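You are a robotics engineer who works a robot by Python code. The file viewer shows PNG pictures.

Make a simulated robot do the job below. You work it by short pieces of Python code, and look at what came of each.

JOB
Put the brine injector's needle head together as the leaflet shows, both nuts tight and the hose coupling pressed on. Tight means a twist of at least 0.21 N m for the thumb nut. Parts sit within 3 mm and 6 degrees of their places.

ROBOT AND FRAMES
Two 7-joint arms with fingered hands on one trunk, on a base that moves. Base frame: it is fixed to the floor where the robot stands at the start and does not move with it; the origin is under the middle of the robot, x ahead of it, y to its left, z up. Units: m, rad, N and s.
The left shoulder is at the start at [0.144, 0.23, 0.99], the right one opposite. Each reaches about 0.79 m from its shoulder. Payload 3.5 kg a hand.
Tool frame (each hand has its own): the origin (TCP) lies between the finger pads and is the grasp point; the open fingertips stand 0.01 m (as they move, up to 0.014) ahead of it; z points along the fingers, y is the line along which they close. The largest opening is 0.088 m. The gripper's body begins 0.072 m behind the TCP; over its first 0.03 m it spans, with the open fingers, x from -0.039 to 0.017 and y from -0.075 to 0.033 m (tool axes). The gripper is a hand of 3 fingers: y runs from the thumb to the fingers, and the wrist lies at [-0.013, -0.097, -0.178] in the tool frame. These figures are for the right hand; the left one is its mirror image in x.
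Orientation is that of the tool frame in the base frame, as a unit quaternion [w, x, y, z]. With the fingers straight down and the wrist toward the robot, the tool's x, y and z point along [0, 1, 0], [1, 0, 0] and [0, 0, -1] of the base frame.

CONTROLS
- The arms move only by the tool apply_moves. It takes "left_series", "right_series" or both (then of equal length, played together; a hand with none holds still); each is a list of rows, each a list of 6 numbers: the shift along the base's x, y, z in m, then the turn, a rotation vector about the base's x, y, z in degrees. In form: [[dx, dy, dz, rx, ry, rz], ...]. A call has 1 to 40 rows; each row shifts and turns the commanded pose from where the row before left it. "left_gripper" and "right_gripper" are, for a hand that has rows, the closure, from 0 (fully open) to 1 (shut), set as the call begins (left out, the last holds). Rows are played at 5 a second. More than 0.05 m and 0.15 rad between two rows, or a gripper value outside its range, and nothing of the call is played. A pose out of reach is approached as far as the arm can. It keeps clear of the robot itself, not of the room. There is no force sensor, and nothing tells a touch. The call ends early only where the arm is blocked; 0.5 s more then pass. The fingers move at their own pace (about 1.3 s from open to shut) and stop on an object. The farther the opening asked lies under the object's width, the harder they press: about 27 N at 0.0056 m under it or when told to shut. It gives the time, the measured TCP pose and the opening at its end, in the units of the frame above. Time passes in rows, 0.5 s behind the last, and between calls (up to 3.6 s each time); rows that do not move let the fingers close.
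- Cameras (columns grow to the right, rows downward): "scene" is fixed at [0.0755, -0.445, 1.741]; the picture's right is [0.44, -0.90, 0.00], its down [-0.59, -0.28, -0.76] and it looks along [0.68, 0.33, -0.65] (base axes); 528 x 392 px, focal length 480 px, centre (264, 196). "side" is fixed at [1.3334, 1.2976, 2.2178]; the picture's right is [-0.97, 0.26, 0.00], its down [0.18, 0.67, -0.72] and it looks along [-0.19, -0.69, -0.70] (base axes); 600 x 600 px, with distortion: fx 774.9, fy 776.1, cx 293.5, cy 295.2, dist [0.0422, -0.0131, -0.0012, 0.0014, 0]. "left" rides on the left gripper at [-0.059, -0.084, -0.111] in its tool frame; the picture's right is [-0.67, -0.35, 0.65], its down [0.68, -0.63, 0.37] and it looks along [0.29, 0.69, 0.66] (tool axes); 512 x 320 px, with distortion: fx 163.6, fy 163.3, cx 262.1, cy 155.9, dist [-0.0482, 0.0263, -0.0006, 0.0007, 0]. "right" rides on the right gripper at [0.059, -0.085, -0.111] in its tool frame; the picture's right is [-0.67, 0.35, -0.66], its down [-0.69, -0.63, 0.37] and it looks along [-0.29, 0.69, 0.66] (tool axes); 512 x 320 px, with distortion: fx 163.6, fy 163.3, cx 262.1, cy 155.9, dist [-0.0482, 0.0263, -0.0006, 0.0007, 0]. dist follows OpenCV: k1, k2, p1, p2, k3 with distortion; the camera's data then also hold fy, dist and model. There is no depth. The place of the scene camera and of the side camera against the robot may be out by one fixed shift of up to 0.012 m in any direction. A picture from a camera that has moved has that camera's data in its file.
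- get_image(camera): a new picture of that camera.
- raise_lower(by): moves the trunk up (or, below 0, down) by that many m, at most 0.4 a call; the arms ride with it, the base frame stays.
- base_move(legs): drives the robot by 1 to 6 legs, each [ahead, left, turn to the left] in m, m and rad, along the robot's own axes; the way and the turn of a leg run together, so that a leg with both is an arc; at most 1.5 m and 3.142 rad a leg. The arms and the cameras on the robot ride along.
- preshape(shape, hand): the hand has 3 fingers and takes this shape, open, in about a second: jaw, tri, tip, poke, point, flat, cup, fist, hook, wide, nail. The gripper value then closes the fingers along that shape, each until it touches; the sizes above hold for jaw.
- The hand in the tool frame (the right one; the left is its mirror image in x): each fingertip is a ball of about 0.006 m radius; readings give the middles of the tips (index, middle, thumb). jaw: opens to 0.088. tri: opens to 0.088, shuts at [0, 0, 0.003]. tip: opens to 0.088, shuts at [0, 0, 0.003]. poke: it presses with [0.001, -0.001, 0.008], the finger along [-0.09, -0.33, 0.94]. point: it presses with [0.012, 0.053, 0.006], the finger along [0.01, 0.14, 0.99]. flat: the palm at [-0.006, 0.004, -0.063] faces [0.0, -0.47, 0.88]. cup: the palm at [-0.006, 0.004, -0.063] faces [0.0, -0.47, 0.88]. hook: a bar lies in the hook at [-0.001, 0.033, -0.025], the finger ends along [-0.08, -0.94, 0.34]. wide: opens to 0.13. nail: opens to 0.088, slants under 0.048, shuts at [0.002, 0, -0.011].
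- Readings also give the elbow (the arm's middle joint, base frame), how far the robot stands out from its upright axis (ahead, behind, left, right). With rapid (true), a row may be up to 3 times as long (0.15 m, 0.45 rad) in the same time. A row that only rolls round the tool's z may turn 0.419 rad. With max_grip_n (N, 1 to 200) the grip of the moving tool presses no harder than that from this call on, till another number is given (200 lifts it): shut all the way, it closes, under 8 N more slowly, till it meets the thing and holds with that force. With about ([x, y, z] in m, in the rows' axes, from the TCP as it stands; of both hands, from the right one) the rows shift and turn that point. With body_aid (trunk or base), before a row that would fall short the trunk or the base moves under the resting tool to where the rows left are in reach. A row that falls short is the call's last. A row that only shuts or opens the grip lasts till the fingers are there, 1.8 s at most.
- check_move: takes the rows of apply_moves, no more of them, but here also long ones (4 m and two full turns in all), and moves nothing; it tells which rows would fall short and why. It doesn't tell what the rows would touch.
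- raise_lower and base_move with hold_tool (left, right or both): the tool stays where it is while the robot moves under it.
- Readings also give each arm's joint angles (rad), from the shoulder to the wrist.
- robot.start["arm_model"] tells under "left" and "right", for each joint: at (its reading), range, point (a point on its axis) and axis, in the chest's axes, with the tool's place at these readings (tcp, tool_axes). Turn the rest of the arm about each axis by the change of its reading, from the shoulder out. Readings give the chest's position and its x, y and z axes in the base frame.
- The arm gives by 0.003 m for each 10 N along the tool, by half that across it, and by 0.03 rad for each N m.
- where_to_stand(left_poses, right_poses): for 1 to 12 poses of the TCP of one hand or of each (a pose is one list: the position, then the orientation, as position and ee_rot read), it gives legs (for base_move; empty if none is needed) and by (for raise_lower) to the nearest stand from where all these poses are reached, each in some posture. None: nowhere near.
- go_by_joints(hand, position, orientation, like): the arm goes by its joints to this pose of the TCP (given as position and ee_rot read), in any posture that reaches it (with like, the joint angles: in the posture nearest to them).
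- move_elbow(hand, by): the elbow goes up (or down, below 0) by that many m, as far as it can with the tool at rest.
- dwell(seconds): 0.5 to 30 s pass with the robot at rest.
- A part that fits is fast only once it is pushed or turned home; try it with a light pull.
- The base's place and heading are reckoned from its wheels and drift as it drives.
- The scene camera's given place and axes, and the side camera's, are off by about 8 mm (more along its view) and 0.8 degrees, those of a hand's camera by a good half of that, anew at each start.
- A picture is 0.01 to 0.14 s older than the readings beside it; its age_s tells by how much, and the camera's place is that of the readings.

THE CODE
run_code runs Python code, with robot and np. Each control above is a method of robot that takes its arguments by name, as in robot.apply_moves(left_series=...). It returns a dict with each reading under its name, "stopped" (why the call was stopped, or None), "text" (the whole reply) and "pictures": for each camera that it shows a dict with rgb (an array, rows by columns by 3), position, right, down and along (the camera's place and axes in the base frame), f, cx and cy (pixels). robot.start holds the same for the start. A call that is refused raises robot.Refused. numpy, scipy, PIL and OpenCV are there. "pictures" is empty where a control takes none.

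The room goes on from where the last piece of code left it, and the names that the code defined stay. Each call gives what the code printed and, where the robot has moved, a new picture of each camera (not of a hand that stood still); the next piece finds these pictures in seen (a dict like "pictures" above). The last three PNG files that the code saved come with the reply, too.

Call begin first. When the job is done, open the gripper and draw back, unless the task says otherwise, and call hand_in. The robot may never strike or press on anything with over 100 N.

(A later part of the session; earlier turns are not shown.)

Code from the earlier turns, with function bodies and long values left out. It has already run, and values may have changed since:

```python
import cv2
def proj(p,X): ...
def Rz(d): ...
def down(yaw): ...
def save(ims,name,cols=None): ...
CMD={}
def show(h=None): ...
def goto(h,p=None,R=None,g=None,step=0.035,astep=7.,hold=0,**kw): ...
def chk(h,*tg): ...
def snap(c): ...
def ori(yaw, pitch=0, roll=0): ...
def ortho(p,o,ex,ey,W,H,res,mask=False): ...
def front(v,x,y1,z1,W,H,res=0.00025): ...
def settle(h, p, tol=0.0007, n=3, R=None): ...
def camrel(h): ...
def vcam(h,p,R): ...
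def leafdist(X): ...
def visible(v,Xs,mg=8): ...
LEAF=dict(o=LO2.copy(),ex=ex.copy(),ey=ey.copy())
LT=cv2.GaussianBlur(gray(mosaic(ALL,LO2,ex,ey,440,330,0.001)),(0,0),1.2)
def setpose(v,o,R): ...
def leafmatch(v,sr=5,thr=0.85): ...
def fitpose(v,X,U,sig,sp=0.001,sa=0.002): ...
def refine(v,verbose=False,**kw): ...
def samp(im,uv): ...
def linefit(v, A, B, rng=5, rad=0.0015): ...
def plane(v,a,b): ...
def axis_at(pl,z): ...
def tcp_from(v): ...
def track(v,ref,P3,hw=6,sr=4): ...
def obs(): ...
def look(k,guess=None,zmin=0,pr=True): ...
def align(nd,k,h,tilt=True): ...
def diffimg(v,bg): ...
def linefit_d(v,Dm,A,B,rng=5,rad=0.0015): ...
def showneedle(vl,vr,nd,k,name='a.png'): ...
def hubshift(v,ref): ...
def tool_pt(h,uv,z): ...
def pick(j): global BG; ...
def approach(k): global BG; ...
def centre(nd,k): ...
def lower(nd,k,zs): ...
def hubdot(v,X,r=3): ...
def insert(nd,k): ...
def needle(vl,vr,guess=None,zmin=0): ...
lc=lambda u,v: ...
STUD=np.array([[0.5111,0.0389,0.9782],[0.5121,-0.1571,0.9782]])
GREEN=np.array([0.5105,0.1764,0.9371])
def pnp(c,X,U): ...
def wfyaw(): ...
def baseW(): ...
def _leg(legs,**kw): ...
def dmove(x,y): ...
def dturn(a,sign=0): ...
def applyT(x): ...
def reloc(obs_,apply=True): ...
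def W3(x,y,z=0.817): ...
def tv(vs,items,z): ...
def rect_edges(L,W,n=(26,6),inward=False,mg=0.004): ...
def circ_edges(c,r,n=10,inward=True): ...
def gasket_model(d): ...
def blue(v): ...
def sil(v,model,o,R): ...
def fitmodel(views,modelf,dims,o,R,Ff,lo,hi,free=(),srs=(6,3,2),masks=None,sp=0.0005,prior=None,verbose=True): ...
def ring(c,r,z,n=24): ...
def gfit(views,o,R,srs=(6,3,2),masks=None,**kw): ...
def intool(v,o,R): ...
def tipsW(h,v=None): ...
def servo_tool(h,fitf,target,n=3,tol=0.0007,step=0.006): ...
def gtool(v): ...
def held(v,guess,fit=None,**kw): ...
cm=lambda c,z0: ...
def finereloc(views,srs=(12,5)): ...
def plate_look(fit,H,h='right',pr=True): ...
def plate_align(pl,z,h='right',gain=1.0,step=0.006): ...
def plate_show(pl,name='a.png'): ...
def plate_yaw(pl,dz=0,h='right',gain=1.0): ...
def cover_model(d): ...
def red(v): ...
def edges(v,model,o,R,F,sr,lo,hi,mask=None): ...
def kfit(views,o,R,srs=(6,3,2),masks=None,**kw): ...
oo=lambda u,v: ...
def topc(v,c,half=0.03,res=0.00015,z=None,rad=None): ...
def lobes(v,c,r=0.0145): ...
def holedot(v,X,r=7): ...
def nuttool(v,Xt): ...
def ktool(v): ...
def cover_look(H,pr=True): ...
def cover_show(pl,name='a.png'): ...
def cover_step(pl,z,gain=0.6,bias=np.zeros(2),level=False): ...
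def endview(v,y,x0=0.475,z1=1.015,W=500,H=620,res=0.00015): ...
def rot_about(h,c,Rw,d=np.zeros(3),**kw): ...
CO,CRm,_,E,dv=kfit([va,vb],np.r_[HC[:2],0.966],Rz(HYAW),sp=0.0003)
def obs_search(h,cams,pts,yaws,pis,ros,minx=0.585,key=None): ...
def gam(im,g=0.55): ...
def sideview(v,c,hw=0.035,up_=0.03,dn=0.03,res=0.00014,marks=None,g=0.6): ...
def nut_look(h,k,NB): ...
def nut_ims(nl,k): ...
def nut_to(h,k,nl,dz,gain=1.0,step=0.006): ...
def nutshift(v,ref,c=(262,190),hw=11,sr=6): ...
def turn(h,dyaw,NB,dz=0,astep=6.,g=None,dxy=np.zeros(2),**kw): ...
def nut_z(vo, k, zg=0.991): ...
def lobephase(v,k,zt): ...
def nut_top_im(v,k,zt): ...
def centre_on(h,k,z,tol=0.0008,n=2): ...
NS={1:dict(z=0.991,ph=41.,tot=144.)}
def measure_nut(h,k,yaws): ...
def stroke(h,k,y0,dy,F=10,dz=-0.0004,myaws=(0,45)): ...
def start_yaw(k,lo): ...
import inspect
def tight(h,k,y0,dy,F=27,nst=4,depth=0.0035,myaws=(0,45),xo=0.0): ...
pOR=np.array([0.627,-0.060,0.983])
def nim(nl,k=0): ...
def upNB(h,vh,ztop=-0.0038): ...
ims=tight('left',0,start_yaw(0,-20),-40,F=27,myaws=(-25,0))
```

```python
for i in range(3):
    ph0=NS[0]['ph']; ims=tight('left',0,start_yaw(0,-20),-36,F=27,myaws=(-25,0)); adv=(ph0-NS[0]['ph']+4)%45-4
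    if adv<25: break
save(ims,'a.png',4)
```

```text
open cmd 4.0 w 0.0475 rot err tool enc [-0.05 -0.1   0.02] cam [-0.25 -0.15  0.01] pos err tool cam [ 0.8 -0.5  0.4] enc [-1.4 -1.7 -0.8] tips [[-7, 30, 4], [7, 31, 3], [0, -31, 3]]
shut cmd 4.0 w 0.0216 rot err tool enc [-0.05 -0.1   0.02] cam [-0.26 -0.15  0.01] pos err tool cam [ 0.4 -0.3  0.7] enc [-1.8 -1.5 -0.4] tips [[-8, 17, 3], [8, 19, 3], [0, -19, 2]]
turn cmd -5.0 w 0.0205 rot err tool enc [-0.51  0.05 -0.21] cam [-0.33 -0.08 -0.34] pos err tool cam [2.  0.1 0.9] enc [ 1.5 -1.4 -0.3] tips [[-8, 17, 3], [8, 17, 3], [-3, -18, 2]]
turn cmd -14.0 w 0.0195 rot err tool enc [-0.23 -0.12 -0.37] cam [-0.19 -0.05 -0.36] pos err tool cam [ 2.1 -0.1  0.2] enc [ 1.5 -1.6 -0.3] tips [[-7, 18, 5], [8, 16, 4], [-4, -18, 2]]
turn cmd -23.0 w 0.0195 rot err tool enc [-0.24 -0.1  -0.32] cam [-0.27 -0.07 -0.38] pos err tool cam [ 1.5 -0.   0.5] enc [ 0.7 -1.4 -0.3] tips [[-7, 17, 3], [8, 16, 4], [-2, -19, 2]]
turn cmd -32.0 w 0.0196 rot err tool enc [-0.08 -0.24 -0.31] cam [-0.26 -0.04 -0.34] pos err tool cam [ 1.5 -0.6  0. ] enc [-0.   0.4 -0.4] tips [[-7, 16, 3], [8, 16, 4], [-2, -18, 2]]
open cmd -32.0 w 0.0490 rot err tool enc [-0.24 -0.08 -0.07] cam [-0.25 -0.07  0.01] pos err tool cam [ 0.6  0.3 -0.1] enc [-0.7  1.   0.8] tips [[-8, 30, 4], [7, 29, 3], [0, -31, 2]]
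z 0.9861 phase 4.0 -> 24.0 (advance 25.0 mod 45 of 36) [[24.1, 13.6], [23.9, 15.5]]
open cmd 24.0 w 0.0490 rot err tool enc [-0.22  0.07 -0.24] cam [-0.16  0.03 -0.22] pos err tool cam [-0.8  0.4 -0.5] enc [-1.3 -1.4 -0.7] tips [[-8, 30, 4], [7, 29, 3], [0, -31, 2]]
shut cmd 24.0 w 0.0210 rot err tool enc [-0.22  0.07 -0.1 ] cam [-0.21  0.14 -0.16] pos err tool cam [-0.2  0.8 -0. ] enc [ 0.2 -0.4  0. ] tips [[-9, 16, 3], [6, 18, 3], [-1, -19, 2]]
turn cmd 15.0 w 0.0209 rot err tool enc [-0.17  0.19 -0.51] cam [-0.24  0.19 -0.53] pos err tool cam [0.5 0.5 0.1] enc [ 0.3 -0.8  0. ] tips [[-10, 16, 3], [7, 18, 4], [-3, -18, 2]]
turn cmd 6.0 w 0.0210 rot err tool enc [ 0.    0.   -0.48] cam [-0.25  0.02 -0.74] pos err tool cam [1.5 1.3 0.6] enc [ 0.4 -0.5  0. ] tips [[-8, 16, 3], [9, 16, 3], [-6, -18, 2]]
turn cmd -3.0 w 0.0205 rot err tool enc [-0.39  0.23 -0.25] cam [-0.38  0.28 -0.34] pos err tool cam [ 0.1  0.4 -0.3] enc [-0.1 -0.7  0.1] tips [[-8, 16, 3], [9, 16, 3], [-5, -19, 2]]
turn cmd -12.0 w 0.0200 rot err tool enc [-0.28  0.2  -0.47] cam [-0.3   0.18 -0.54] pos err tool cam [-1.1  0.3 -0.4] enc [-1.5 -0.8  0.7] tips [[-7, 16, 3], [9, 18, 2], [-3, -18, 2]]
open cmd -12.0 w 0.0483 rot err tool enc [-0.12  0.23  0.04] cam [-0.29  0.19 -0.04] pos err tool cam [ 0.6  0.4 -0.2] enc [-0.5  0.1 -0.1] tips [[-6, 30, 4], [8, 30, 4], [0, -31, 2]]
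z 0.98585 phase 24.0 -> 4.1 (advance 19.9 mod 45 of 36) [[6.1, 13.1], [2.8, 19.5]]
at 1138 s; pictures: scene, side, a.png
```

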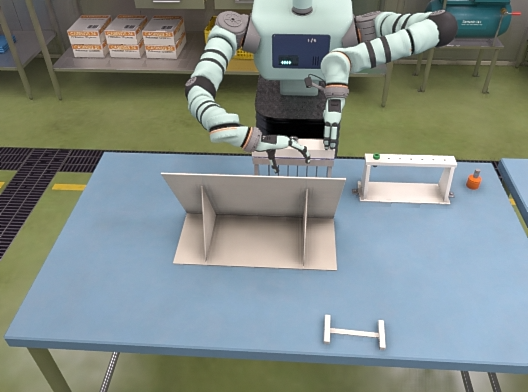

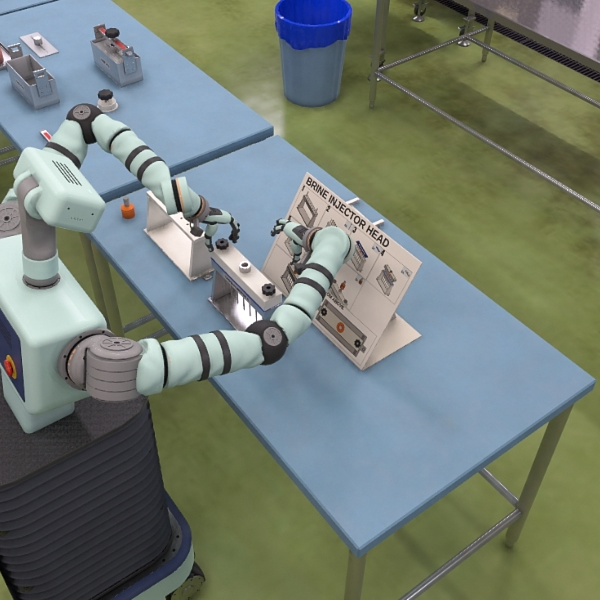

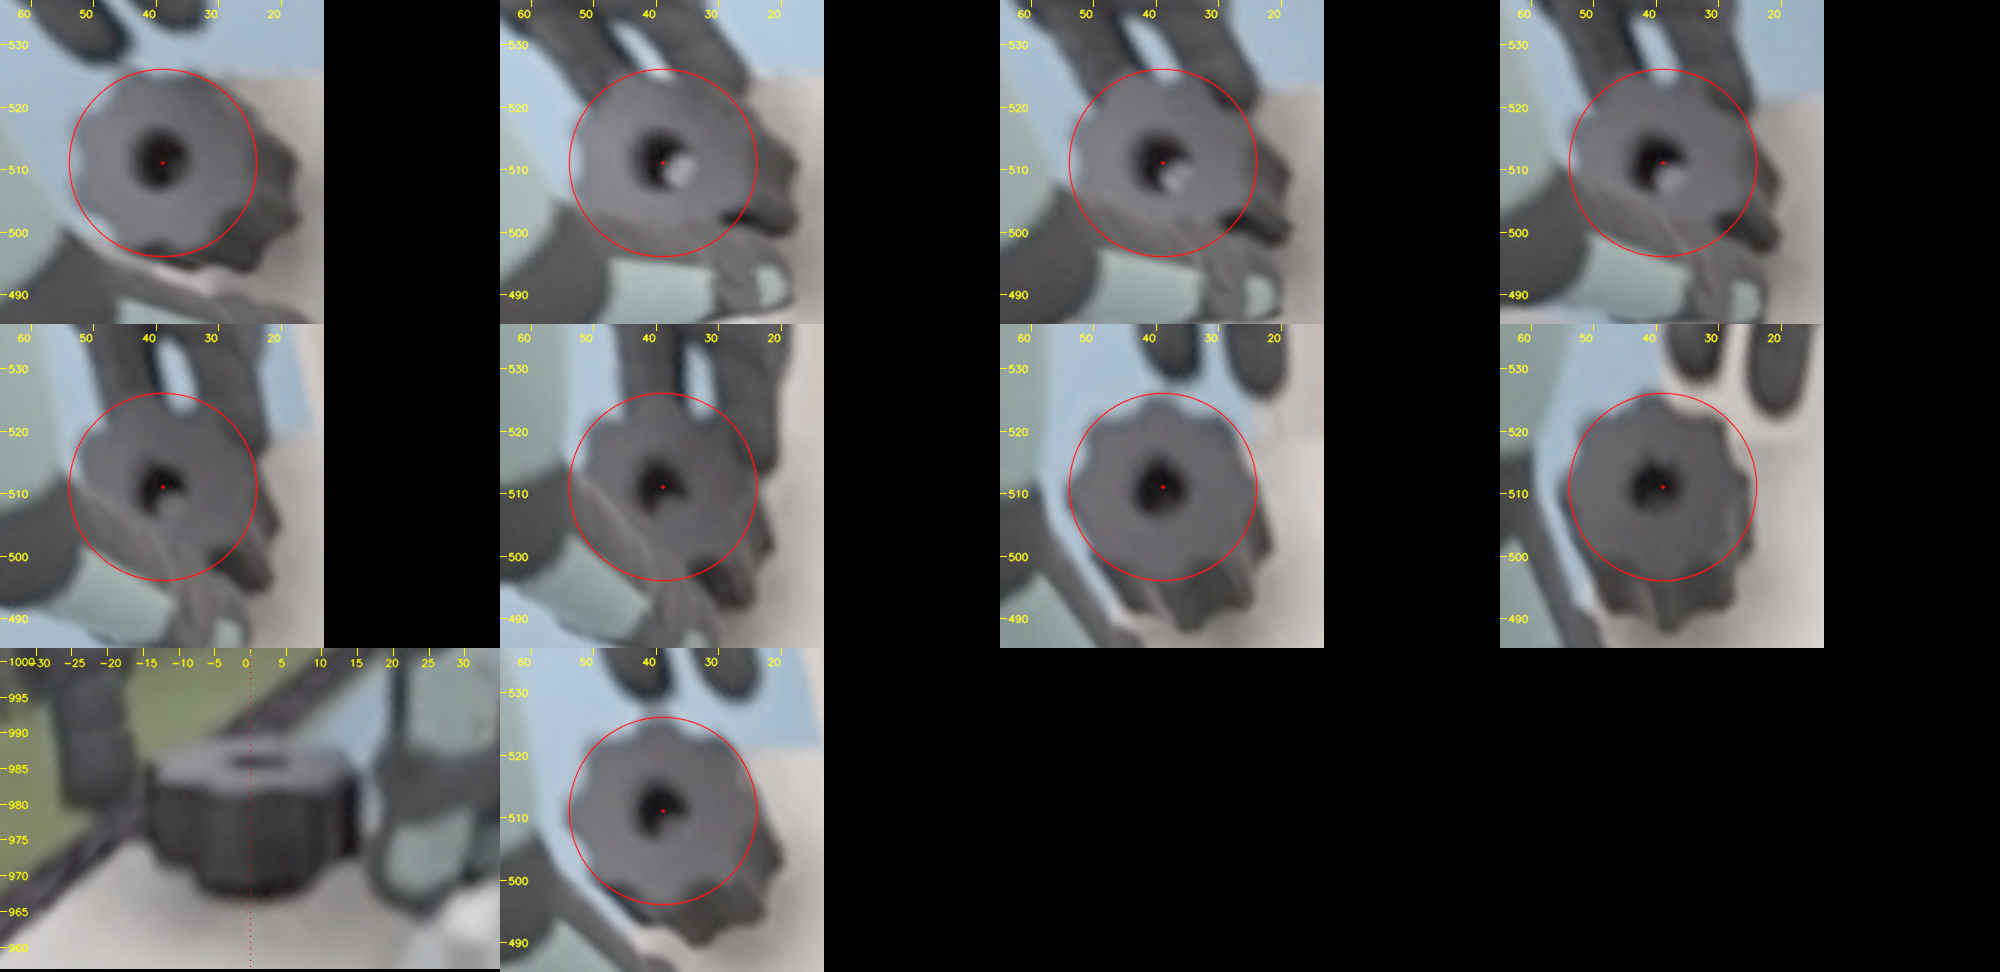

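```python
for i in range(3):
    ph0=NS[0]['ph']; ims=tight('left',0,start_yaw(0,-20),-36,F=27,myaws=(-25,0)); adv=(ph0-NS[0]['ph']+4)%45-4
    if adv<8: break
save(ims,'a.png',4)
```

```text
open cmd 4.1 w 0.0483 rot err tool enc [-0.26 -0.25  0.21] cam [-0.32 -0.14  0.15] pos err tool cam [ 0.4  0.6 -0.1] enc [-0.6 -0.   0.3] tips [[-6, 30, 4], [8, 30, 4], [0, -31, 2]]
shut cmd 4.1 w 0.0199 rot err tool enc [-0.21 -0.15  0.21] cam [-0.36 -0.12  0.19] pos err tool cam [0.8 0.5 0.1] enc [-0.7 -0.6  1. ] tips [[-8, 16, 3], [8, 17, 4], [-1, -20, 2]]
turn cmd -4.9 w 0.0204 rot err tool enc [-0.26  0.02 -0.22] cam [-0.39  0.03 -0.22] pos err tool cam [0.9 0.7 0.3] enc [-1.1 -0.2  0.9] tips [[-7, 17, 3], [9, 16, 4], [-4, -19, 2]]
turn cmd -13.9 w 0.0203 rot err tool enc [-0.37  0.27 -0.45] cam [-0.25  0.22 -0.53] pos err tool cam [ 1.   0.7 -0.3] enc [-0.8  0.2  0.9] tips [[-5, 17, 3], [9, 15, 3], [-4, -19, 2]]
turn cmd -22.9 w 0.0205 rot err tool enc [-0.17  0.15 -0.55] cam [-0.31  0.14 -0.63] pos err tool cam [0.7 0.6 0.2] enc [-0.4 -0.6  0.4] tips [[-5, 17, 3], [9, 15, 3], [-3, -19, 2]]
turn cmd -31.9 w 0.0198 rot err tool enc [-0.32  0.16 -0.63] cam [-0.38  0.3  -0.66] pos err tool cam [ 1.4  0.  -0.7] enc [ 0.7 -1.4  1. ] tips [[-6, 17, 2], [10, 16, 4], [7, -18, 1]]
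open cmd -31.9 w 0.0494 rot err tool enc [-0.24  0.08  0.02] cam [-0.24  0.15 -0.01] pos err tool cam [ 0.4 -0.4 -0.5] enc [-0.9 -0.8 -0.2] tips [[-6, 30, 3], [8, 32, 5], [1, -32, 4]]
z 0.9859 phase 4.1 -> 28.1 (advance 21.0 mod 45 of 36) [[28.4, 10.5], [27.9, 17.0]]
open cmd -16.9 w 0.0492 rot err tool enc [-0.02  0.16  0.05] cam [-0.11  0.22 -0.08] pos err tool cam [-0.4  0.   0.6] enc [-0.8  0.7 -0.1] tips [[-6, 30, 3], [8, 32, 5], [1, -32, 4]]
shut cmd -16.9 w 0.0217 rot err tool enc [-0.02  0.16  0.05] cam [-0.11  0.22 -0.08] pos err tool cam [-0.7  0.2  0.5] enc [-1.1  0.8 -0.1] tips [[-8, 15, 3], [8, 18, 4], [-1, -19, 2]]
turn cmd -25.9 w 0.0208 rot err tool enc [-0.49  0.14 -0.16] cam [-0.41  0.11 -0.29] pos err tool cam [ 0.2  0.2 -0.1] enc [-0.2  0.9 -0.6] tips [[-7, 16, 3], [7, 18, 3], [-4, -18, 2]]
turn cmd -34.9 w 0.0208 rot err tool enc [-0.24  0.25 -0.64] cam [-0.35  0.15 -0.69] pos err tool cam [1.4 0.4 0.4] enc [ 0.3  0.8 -0.5] tips [[-8, 17, 3], [8, 17, 3], [-6, -18, 2]]
turn cmd -43.9 w 0.0204 rot err tool enc [-0.25 -0.05 -0.71] cam [-0.25  0.04 -0.72] pos err tool cam [0.4 0.  0.2] enc [-0.2  0.9 -0.6] tips [[-6, 16, 3], [8, 16, 3], [-6, -18, 2]]
turn cmd -52.9 w 0.0196 rot err tool enc [-0.19 -0.13 -0.96] cam [-0.19 -0.12 -0.86] pos err tool cam [ 0.1  0.3 -0.1] enc [-0.4  0.4 -0.2] tips [[-8, 16, 2], [7, 15, 3], [-5, -18, 2]]
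open cmd -52.9 w 0.0492 rot err tool enc [-0.12 -0.22 -0.13] cam [-0.23  0.01 -0.17] pos err tool cam [ 0.4 -0.2  0. ] enc [ 0.1  0.3 -0.1] tips [[-7, 30, 5], [9, 31, 3], [0, -31, 3]]
z 0.98595 phase 28.1 -> 15.9 (advance 12.2 mod 45 of 36) [[15.8, 18.3], [16.0, 18.0]]
open cmd 15.9 w 0.0492 rot err tool enc [-0.17  0.19  0.04] cam [-0.3   0.2   0.12] pos err tool cam [-0.4 -0.4  0. ] enc [-0.3 -0.3  0.8] tips [[-7, 30, 5], [9, 31, 3], [0, -31, 3]]
shut cmd 15.9 w 0.0208 rot err tool enc [-0.21  0.08  0.3 ] cam [-0.33  0.07  0.26] pos err tool cam [-0.3 -0.1  0.5] enc [-0.6 -0.   1.2] tips [[-7, 17, 3], [7, 18, 3], [1, -18, 1]]
turn cmd 6.9 w 0.0208 rot err tool enc [-0.36  0.05 -0.18] cam [-0.4   0.13 -0.28] pos err tool cam [0.7 0.  0.6] enc [ 0.7 -1.1  1.4] tips [[-7, 17, 3], [8, 16, 3], [-3, -18, 2]]
turn cmd -2.1 w 0.0199 rot err tool enc [-0.3   0.17 -0.67] cam [-0.3   0.28 -0.68] pos err tool cam [2.3 0.5 0.4] enc [3.1 1.4 0.3] tips [[-8, 17, 3], [7, 16, 3], [-6, -19, 1]]
turn cmd -11.1 w 0.0199 rot err tool enc [-0.29 -0.22 -0.87] cam [-0.44 -0.18 -0.82] pos err tool cam [2.  0.2 0.7] enc [ 2.8 -0.4 -0.2] tips [[-7, 17, 4], [11, 15, 2], [-6, -18, 2]]
turn cmd -20.1 w 0.0193 rot err tool enc [-0.23 -0.1  -0.86] cam [-0.3  -0.1  -0.94] pos err tool cam [-1.8  0.9  0.1] enc [-1.6  0.9  1.1] tips [[-9, 14, 3], [8, 16, 3], [-5, -18, 1]]
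open cmd -20.1 w 0.0487 rot err tool enc [-0.15 -0.18 -0.13] cam [-0.27 -0.05 -0.17] pos err tool cam [-0.3 -0.  -0.3] enc [ 0.3 -0.1  0.7] tips [[-7, 30, 3], [7, 30, 3], [0, -32, 2]]
z 0.9858 phase 15.9 -> 15.1 (advance 0.8 mod 45 of 36) [[15.2, 16.2], [14.9, 14.5]]
at 1171 s; pictures: scene, side, a.png
```

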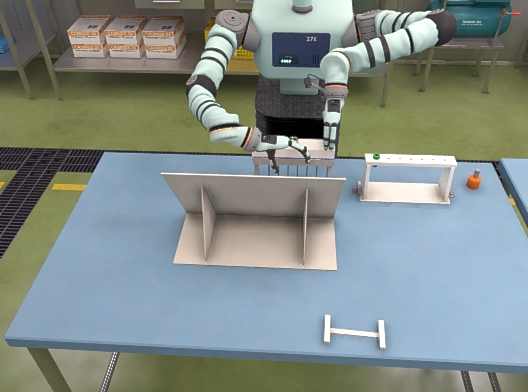

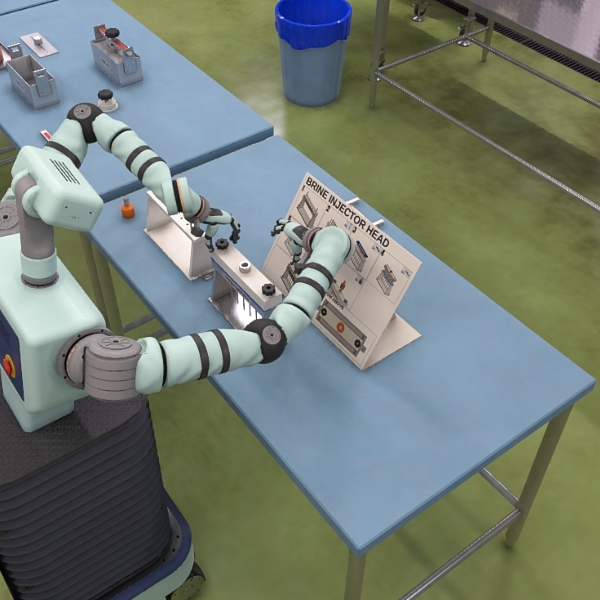

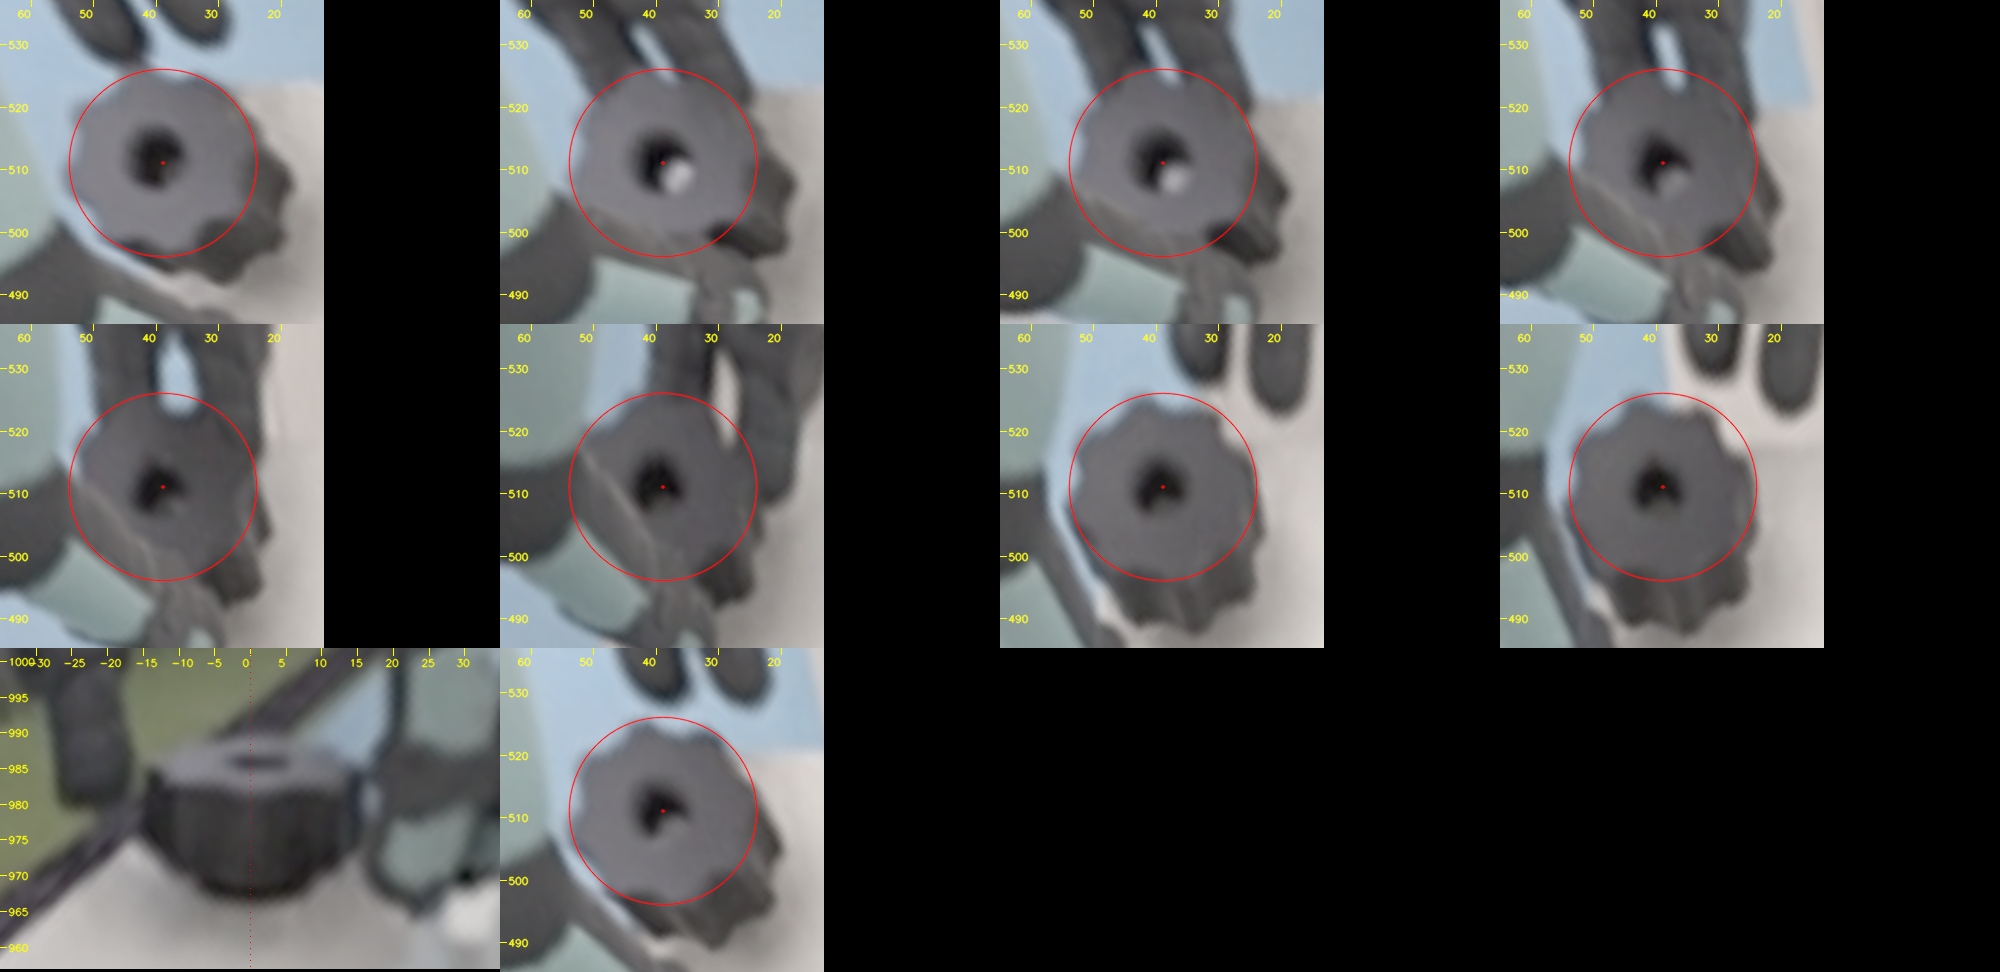

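```python
goto('left',CMD['left'][0]+[0,0,0.06],step=0.015)
goto('left',[0.5105,0.1764,1.03],down(-20),step=0.03); show('left')
goto('right',pOR+[0,0,0.09],step=0.02)
goto('right',STUD[1]+[0,0,0.07],down(41),g=0.45,step=0.025,hold=1); show('right')
goto('right',STUD[1]+[0,0,0.025],step=0.012,hold=1)
v=refine(snap('right'),True); print((tcp_from(v)[0]-STUD[1])*1000, lobes(v,np.r_[STUD[1][:2],0.9861]))
_nut_z=nut_z
def nut_z(vo,k,zg=0.991): return (0.,0.) if NOZ else _nut_z(vo,k,zg)
NOZ=True
_sideview=sideview
save([nut_top_im(v,1,0.9861)],'a.png',1)
```

```text
left p [0.5112 0.1755 1.0305] err mm [ 0.7 -0.9  0.5] z [ 0.0044 -0.0006 -1.    ] yaw -19.90 w 0.0487 q [ 1.84  1.52 -1.45  2.09  1.76 -1.15  1.06] elb [0.23 0.44 1.22]
right p [ 0.5116 -0.1576  1.0508] err mm [-0.5 -0.5  1. ] z [ 0.008   0.0063 -0.9999] yaw 41.16 w 0.0486 q [ 1.64  1.18 -1.04  1.95  1.89 -1.35  0.86] elb [ 0.3  -0.48  1.18]
right 10 d [-0.5276 -0.1491 -0.1691  0.2534 -0.6319 -0.42  ] res 0.06
[-1.2079 -1.0007 25.4826] (np.float64(42.211813850213765), np.float64(23.59343114013756))
at 1180 s; pictures: scene, right, left, side, a.png
```

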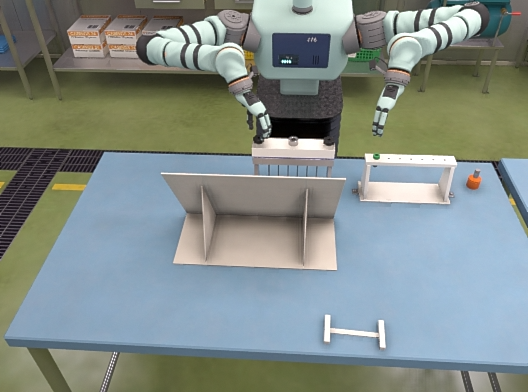

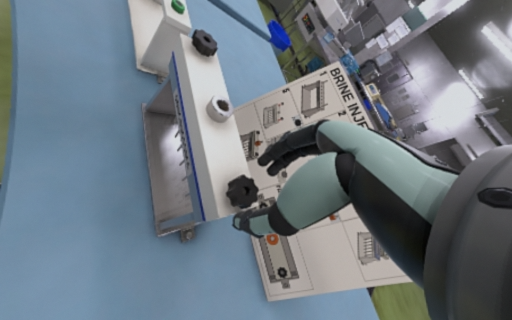

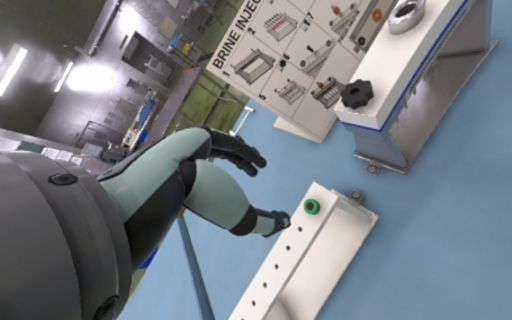

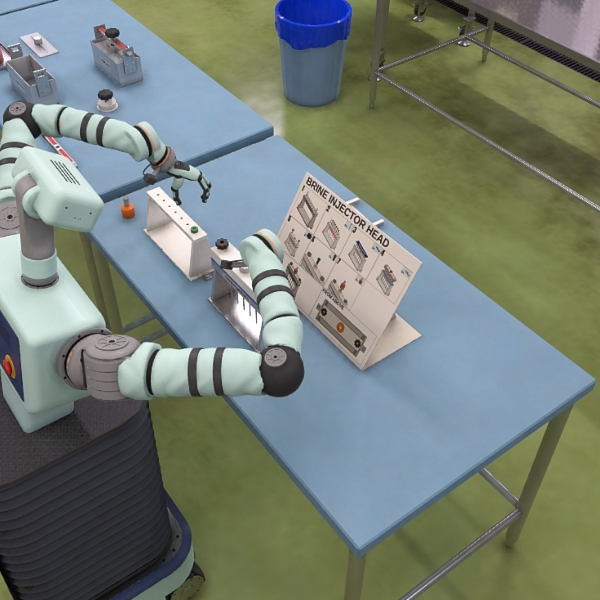

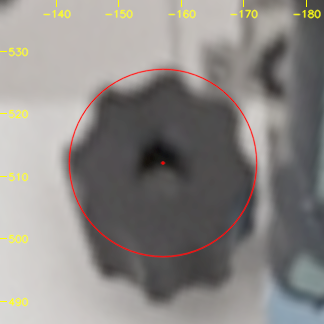

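```python
goto('right',CMD['right'][0]+[0.0008,0.0007,-0.021],step=0.006,hold=1)
ims=tight('right',1,start_yaw(1,30),-32,F=27)
save(ims,'a.png',4)
```

```text
open cmd 41.2 w 0.0486 rot err tool enc [-0.08  0.24  0.13] cam [-0.1   0.22  0.08] pos err tool cam [-0.1  0.5 -0.2] enc [ 0.9 -0.1  1.3] tips [[7, 31, 3], [-7, 30, 4], [1, -31, 3]]
shut cmd 41.2 w 0.0211 rot err tool enc [-0.08  0.24  0.13] cam [-0.15  0.25 -0.01] pos err tool cam [-0.6  0.9 -0.4] enc [-0.7 -0.6  2.1] tips [[7, 17, 2], [-8, 17, 3], [0, -19, 3]]
turn cmd 33.2 w 0.0199 rot err tool enc [-0.34  0.08 -0.04] cam [-0.44  0.05 -0.18] pos err tool cam [ 0.2  0.7 -0.2] enc [-0.2 -0.2  0.8] tips [[10, 17, 4], [-8, 17, 4], [-2, -19, 2]]
turn cmd 25.2 w 0.0189 rot err tool enc [-0.04  0.25 -0.71] cam [-0.2   0.24 -0.62] pos err tool cam [ 0.8  0.6 -0.2] enc [0.1 0.  0.9] tips [[9, 15, 3], [-5, 17, 3], [-4, -19, 2]]
turn cmd 17.2 w 0.0188 rot err tool enc [-0.15 -0.07 -0.62] cam [-0.03  0.05 -0.74] pos err tool cam [ 0.5  1.1 -0.7] enc [-0.5  0.5  0.9] tips [[8, 16, 3], [-5, 17, 3], [-4, -19, 2]]
turn cmd 9.2 w 0.0188 rot err tool enc [-0.62  0.03 -0.92] cam [-0.49  0.12 -1.03] pos err tool cam [-0.6  1.3 -0.7] enc [-0.1  0.8  0.3] tips [[7, 17, 3], [-6, 16, 3], [-4, -19, 2]]
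open cmd 9.2 w 0.0481 rot err tool enc [ 0.2   0.16 -0.09] cam [ 0.18  0.09 -0.14] pos err tool cam [ 0.2  0.8 -0.4] enc [-0.1 -0.6  1.3] tips [[8, 31, 3], [-7, 30, 4], [0, -31, 2]]
z None phase 41.2 -> 38.6 (advance 2.6 mod 45 of 32) [[39.3, 10.1], [38.3, 21.4]]
at 1193 s; pictures: scene, right, side, a.png
```

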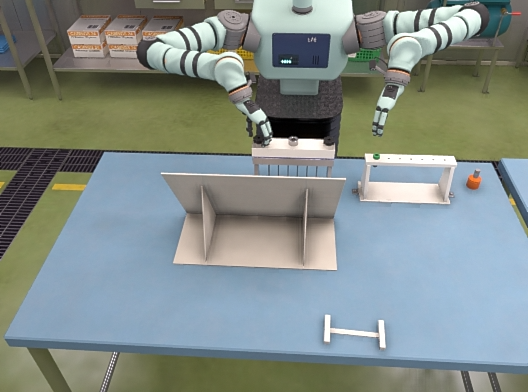

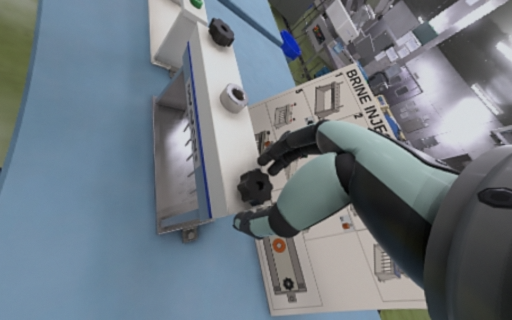

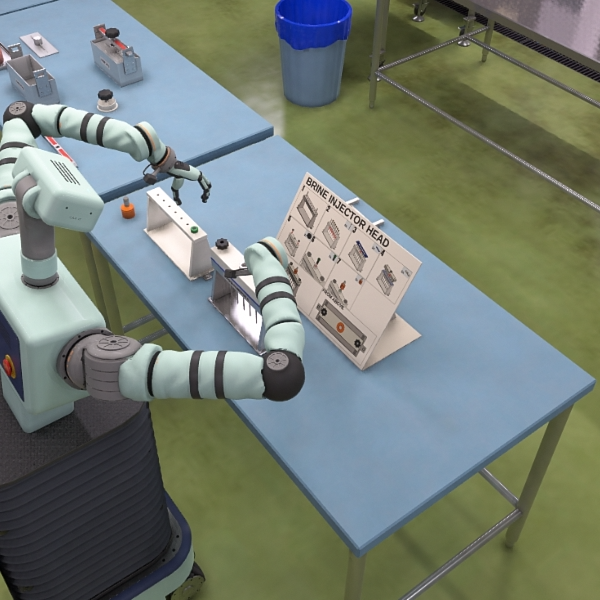

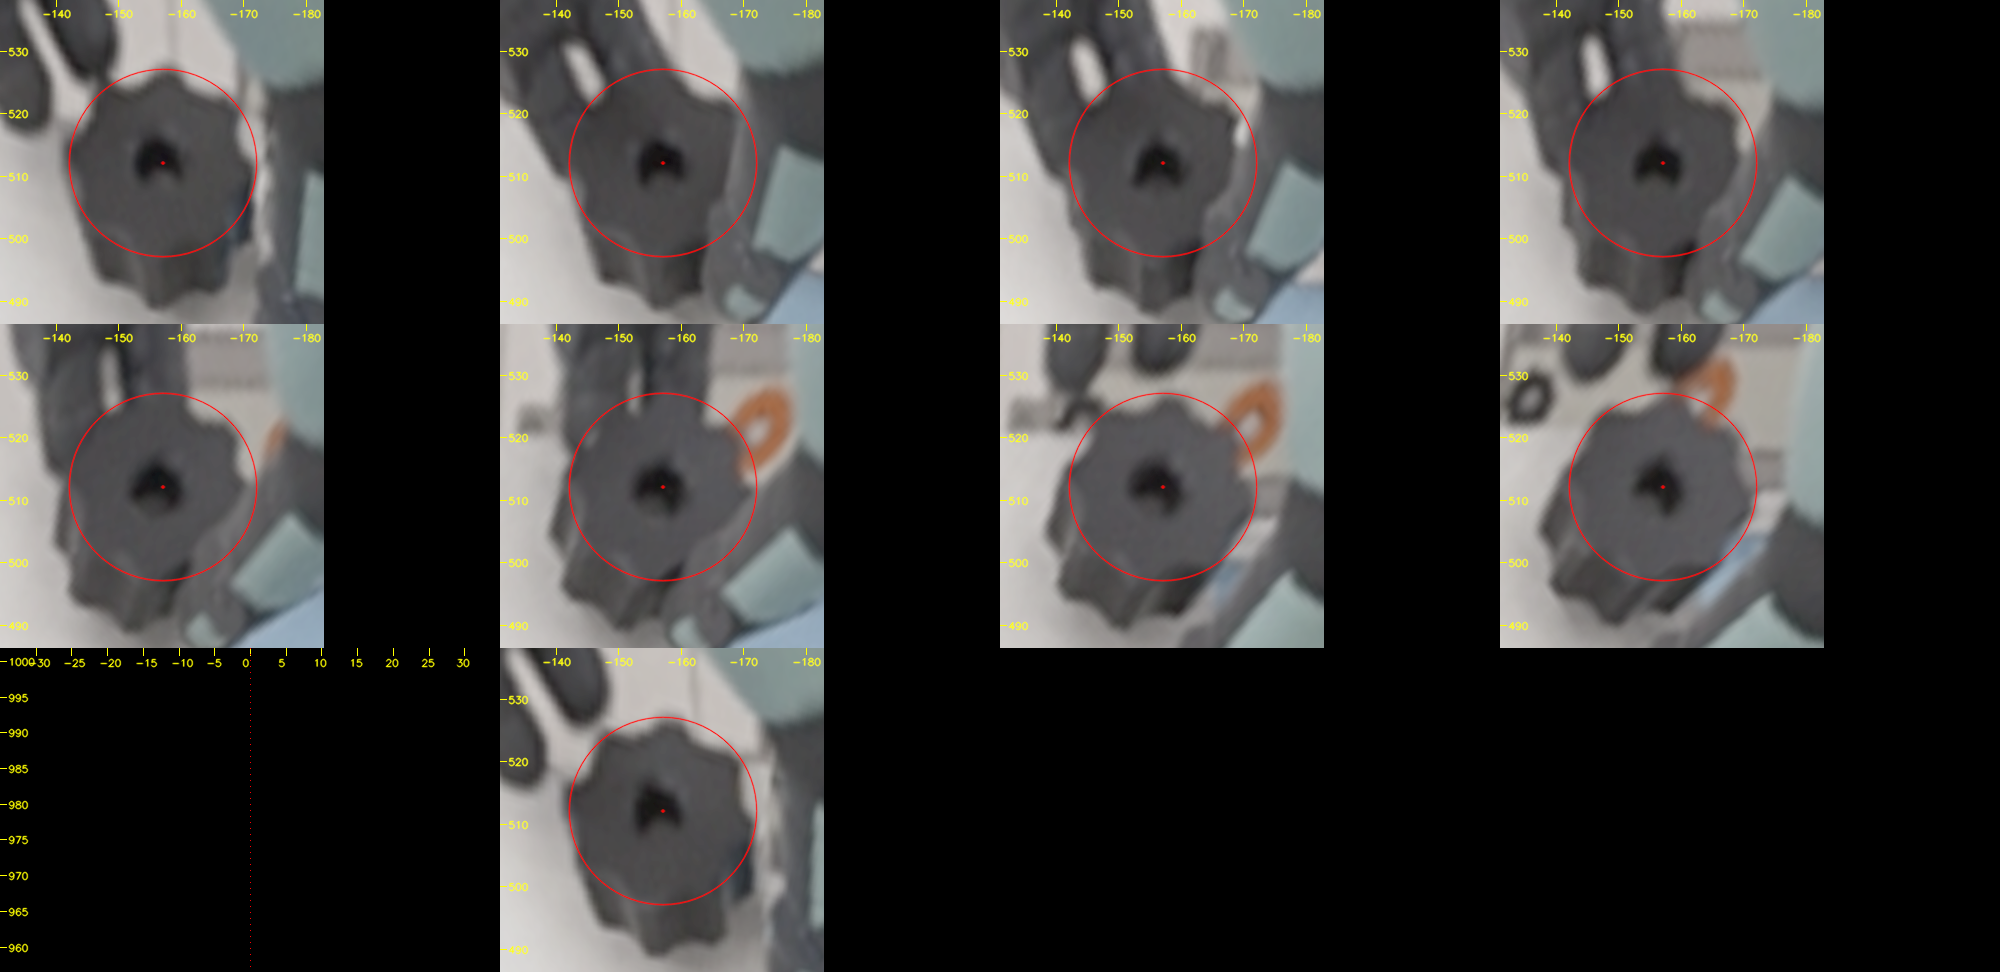

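```python
goto('right',CMD['right'][0]+[0,0,0.05],step=0.012,hold=1)
vA=refine(snap('right'),True)
goto('right',[0.56,-0.10,1.03],down(20),step=0.02,hold=1); vB=refine(snap('right'),True); show('right')
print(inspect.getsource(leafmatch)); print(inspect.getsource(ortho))
INL=np.array([CO[0],CO[1],0.9832])
save([topc(vA,INL,0.025,0.00012,rad=0.0135),topc(vB,INL,0.025,0.00012,rad=0.0135),sideview(vA,INL,0.025,0.02,0.03,0.00012)],'a.png',3)
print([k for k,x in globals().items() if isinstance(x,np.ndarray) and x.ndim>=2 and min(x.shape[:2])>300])
```

```text
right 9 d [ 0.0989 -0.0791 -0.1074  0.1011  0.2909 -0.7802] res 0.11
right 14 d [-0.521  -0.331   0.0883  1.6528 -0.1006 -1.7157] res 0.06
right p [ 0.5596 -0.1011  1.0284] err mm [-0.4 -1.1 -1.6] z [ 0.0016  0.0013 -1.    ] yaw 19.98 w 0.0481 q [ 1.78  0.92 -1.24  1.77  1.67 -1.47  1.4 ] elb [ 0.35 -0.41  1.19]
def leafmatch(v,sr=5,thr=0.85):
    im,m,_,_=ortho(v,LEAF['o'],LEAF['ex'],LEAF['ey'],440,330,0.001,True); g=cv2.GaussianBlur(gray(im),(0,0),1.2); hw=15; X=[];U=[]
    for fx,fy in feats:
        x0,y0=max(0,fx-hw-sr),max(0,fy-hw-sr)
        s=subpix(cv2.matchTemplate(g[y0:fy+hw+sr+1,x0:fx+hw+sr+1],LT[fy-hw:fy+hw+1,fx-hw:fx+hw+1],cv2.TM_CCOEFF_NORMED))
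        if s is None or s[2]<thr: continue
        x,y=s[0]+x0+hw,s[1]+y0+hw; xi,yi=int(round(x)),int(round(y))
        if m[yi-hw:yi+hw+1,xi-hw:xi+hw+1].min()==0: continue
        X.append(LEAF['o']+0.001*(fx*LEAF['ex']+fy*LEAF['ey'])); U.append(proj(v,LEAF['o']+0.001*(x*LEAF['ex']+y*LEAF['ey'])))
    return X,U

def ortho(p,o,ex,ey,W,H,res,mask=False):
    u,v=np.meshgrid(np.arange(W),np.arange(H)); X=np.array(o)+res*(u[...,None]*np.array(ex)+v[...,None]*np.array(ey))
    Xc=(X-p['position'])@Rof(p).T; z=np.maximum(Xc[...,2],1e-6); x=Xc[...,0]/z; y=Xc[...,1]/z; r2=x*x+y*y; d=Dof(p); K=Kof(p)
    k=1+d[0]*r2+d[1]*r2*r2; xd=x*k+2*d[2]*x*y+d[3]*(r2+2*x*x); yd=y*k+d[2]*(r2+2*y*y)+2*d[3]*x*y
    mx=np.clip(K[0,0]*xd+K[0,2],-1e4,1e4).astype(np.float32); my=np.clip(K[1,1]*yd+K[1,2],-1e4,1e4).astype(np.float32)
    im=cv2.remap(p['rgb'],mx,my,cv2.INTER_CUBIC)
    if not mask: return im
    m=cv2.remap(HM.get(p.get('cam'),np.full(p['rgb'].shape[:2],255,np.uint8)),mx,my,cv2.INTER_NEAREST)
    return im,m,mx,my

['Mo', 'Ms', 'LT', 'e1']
at 1196 s; pictures: scene, right, side, a.png
```

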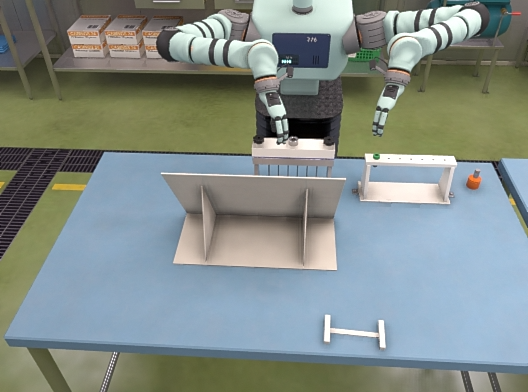

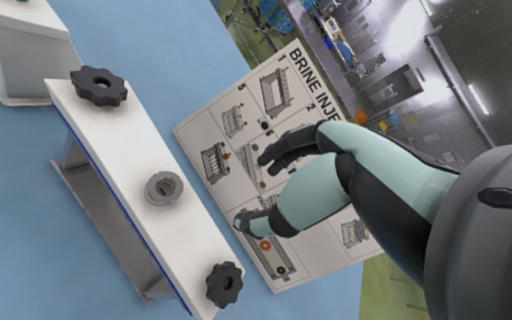

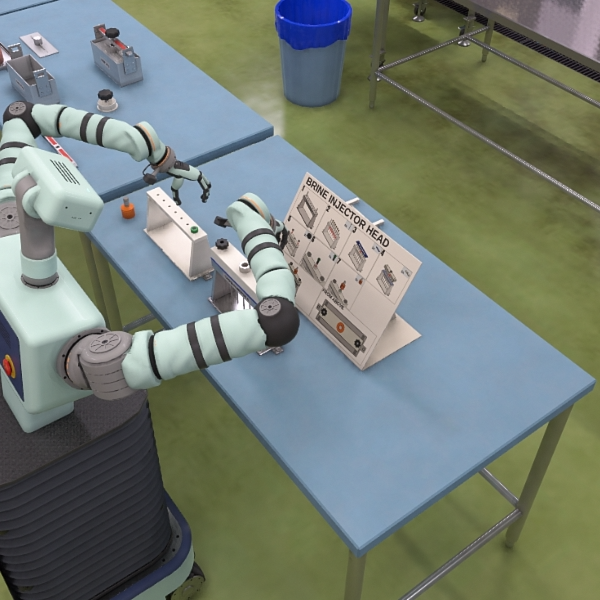

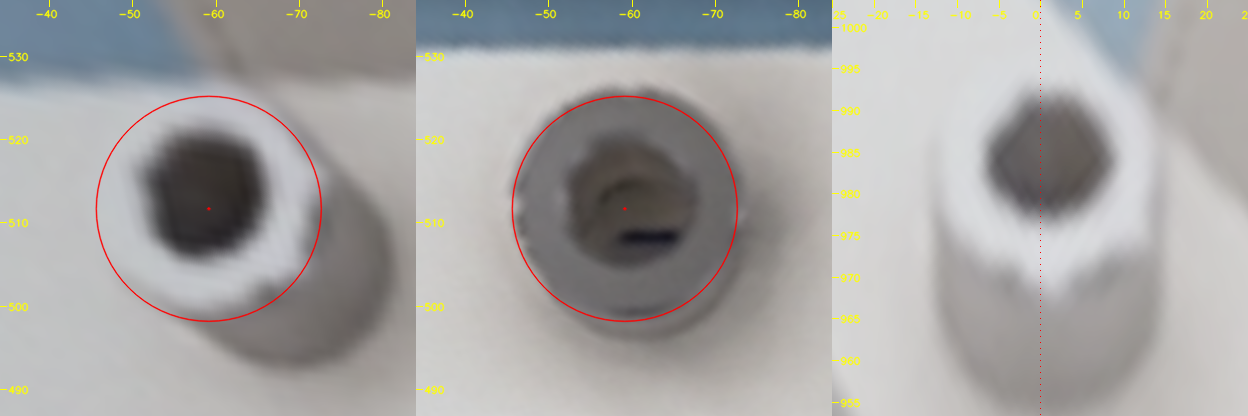

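```python
INL=np.array([0.5117,-0.0597,0.9856])
pOI=np.array([0.627,-0.150,0.983]); RoI=ori(90,0,27)
vv=vcam('right',pOI,RoI); print(vv['position'], visible(vv,[INL,INL+[0,0,0.04],INL-[0,0,0.018]]), proj(vv,INL))
print(chk('right',(pOI+[0,0,0.09],RoI),(pOI,RoI)))
goto('right',[0.58,-0.13,1.07],down(50),step=0.03)
goto('right',pOI+[0,0,0.09],RoI,g=0.15,step=0.03)
goto('right',pOI,RoI,step=0.02,hold=1); show('right')
vo=refine(snap('right'),True)
goto('left',[0.5105,0.1764,0.975],down(-20),step=0.015,hold=1); show('left')
v=refine(snap('left'),True); print(GREEN)
save([sideview(vo,INL,up_=0.035,dn=0.025),topc(v,GREEN,0.025,0.00012,rad=0.01),sideview(v,GREEN,0.025,0.02,0.03,0.00012),ortho(v,LEAF['o'],LEAF['ex'],LEAF['ey'],500,375,0.00088)],'a.png',4)
save([cv2.cvtColor(cv2.resize(np.clip(LT,0,255).astype(np.uint8),None,fx=2.5,fy=2.5),cv2.COLOR_GRAY2RGB)],'b.png',1)
```

```text
[ 0.5712 -0.2693  1.0409] 52.52504 [196.4964  80.6639]
every row is in reach
right fingertips at the last pose, as now bent (base frame): [[1.135, -0.107, 0.994], [1.122, -0.115, 0.994], [1.1, -0.064, 0.967]]
LOW ELBOW [ 0.3587 -0.3753  1.0481]
right p [ 0.6272 -0.1507  0.9814] err mm [ 0.2 -0.7 -1.6] z [-0.0036  0.4578 -0.8891] yaw 89.88 w 0.0737 q [ 1.32  0.62 -0.49  0.87  2.5  -1.72 -0.69] elb [ 0.36 -0.38  1.05]
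right 7 d [-1.4415 -0.9465  0.2414 -0.2997 -0.9667 -1.0168] res 0.11
left p [0.5099 0.175  0.9753] err mm [-0.6 -1.4  0.3] z [ 0.0044 -0.0006 -1.    ] yaw -19.90 w 0.0487 q [ 1.77  1.5  -1.54  2.13  1.55 -1.02  1.13] elb [0.24 0.44 1.21]
left 12 d [ 0.0431 -1.533   0.5368  1.8745  0.2686  0.7197] res 0.06
[0.5105 0.1764 0.9371]
at 1203 s; pictures: scene, right, left, side, a.png, b.png
```

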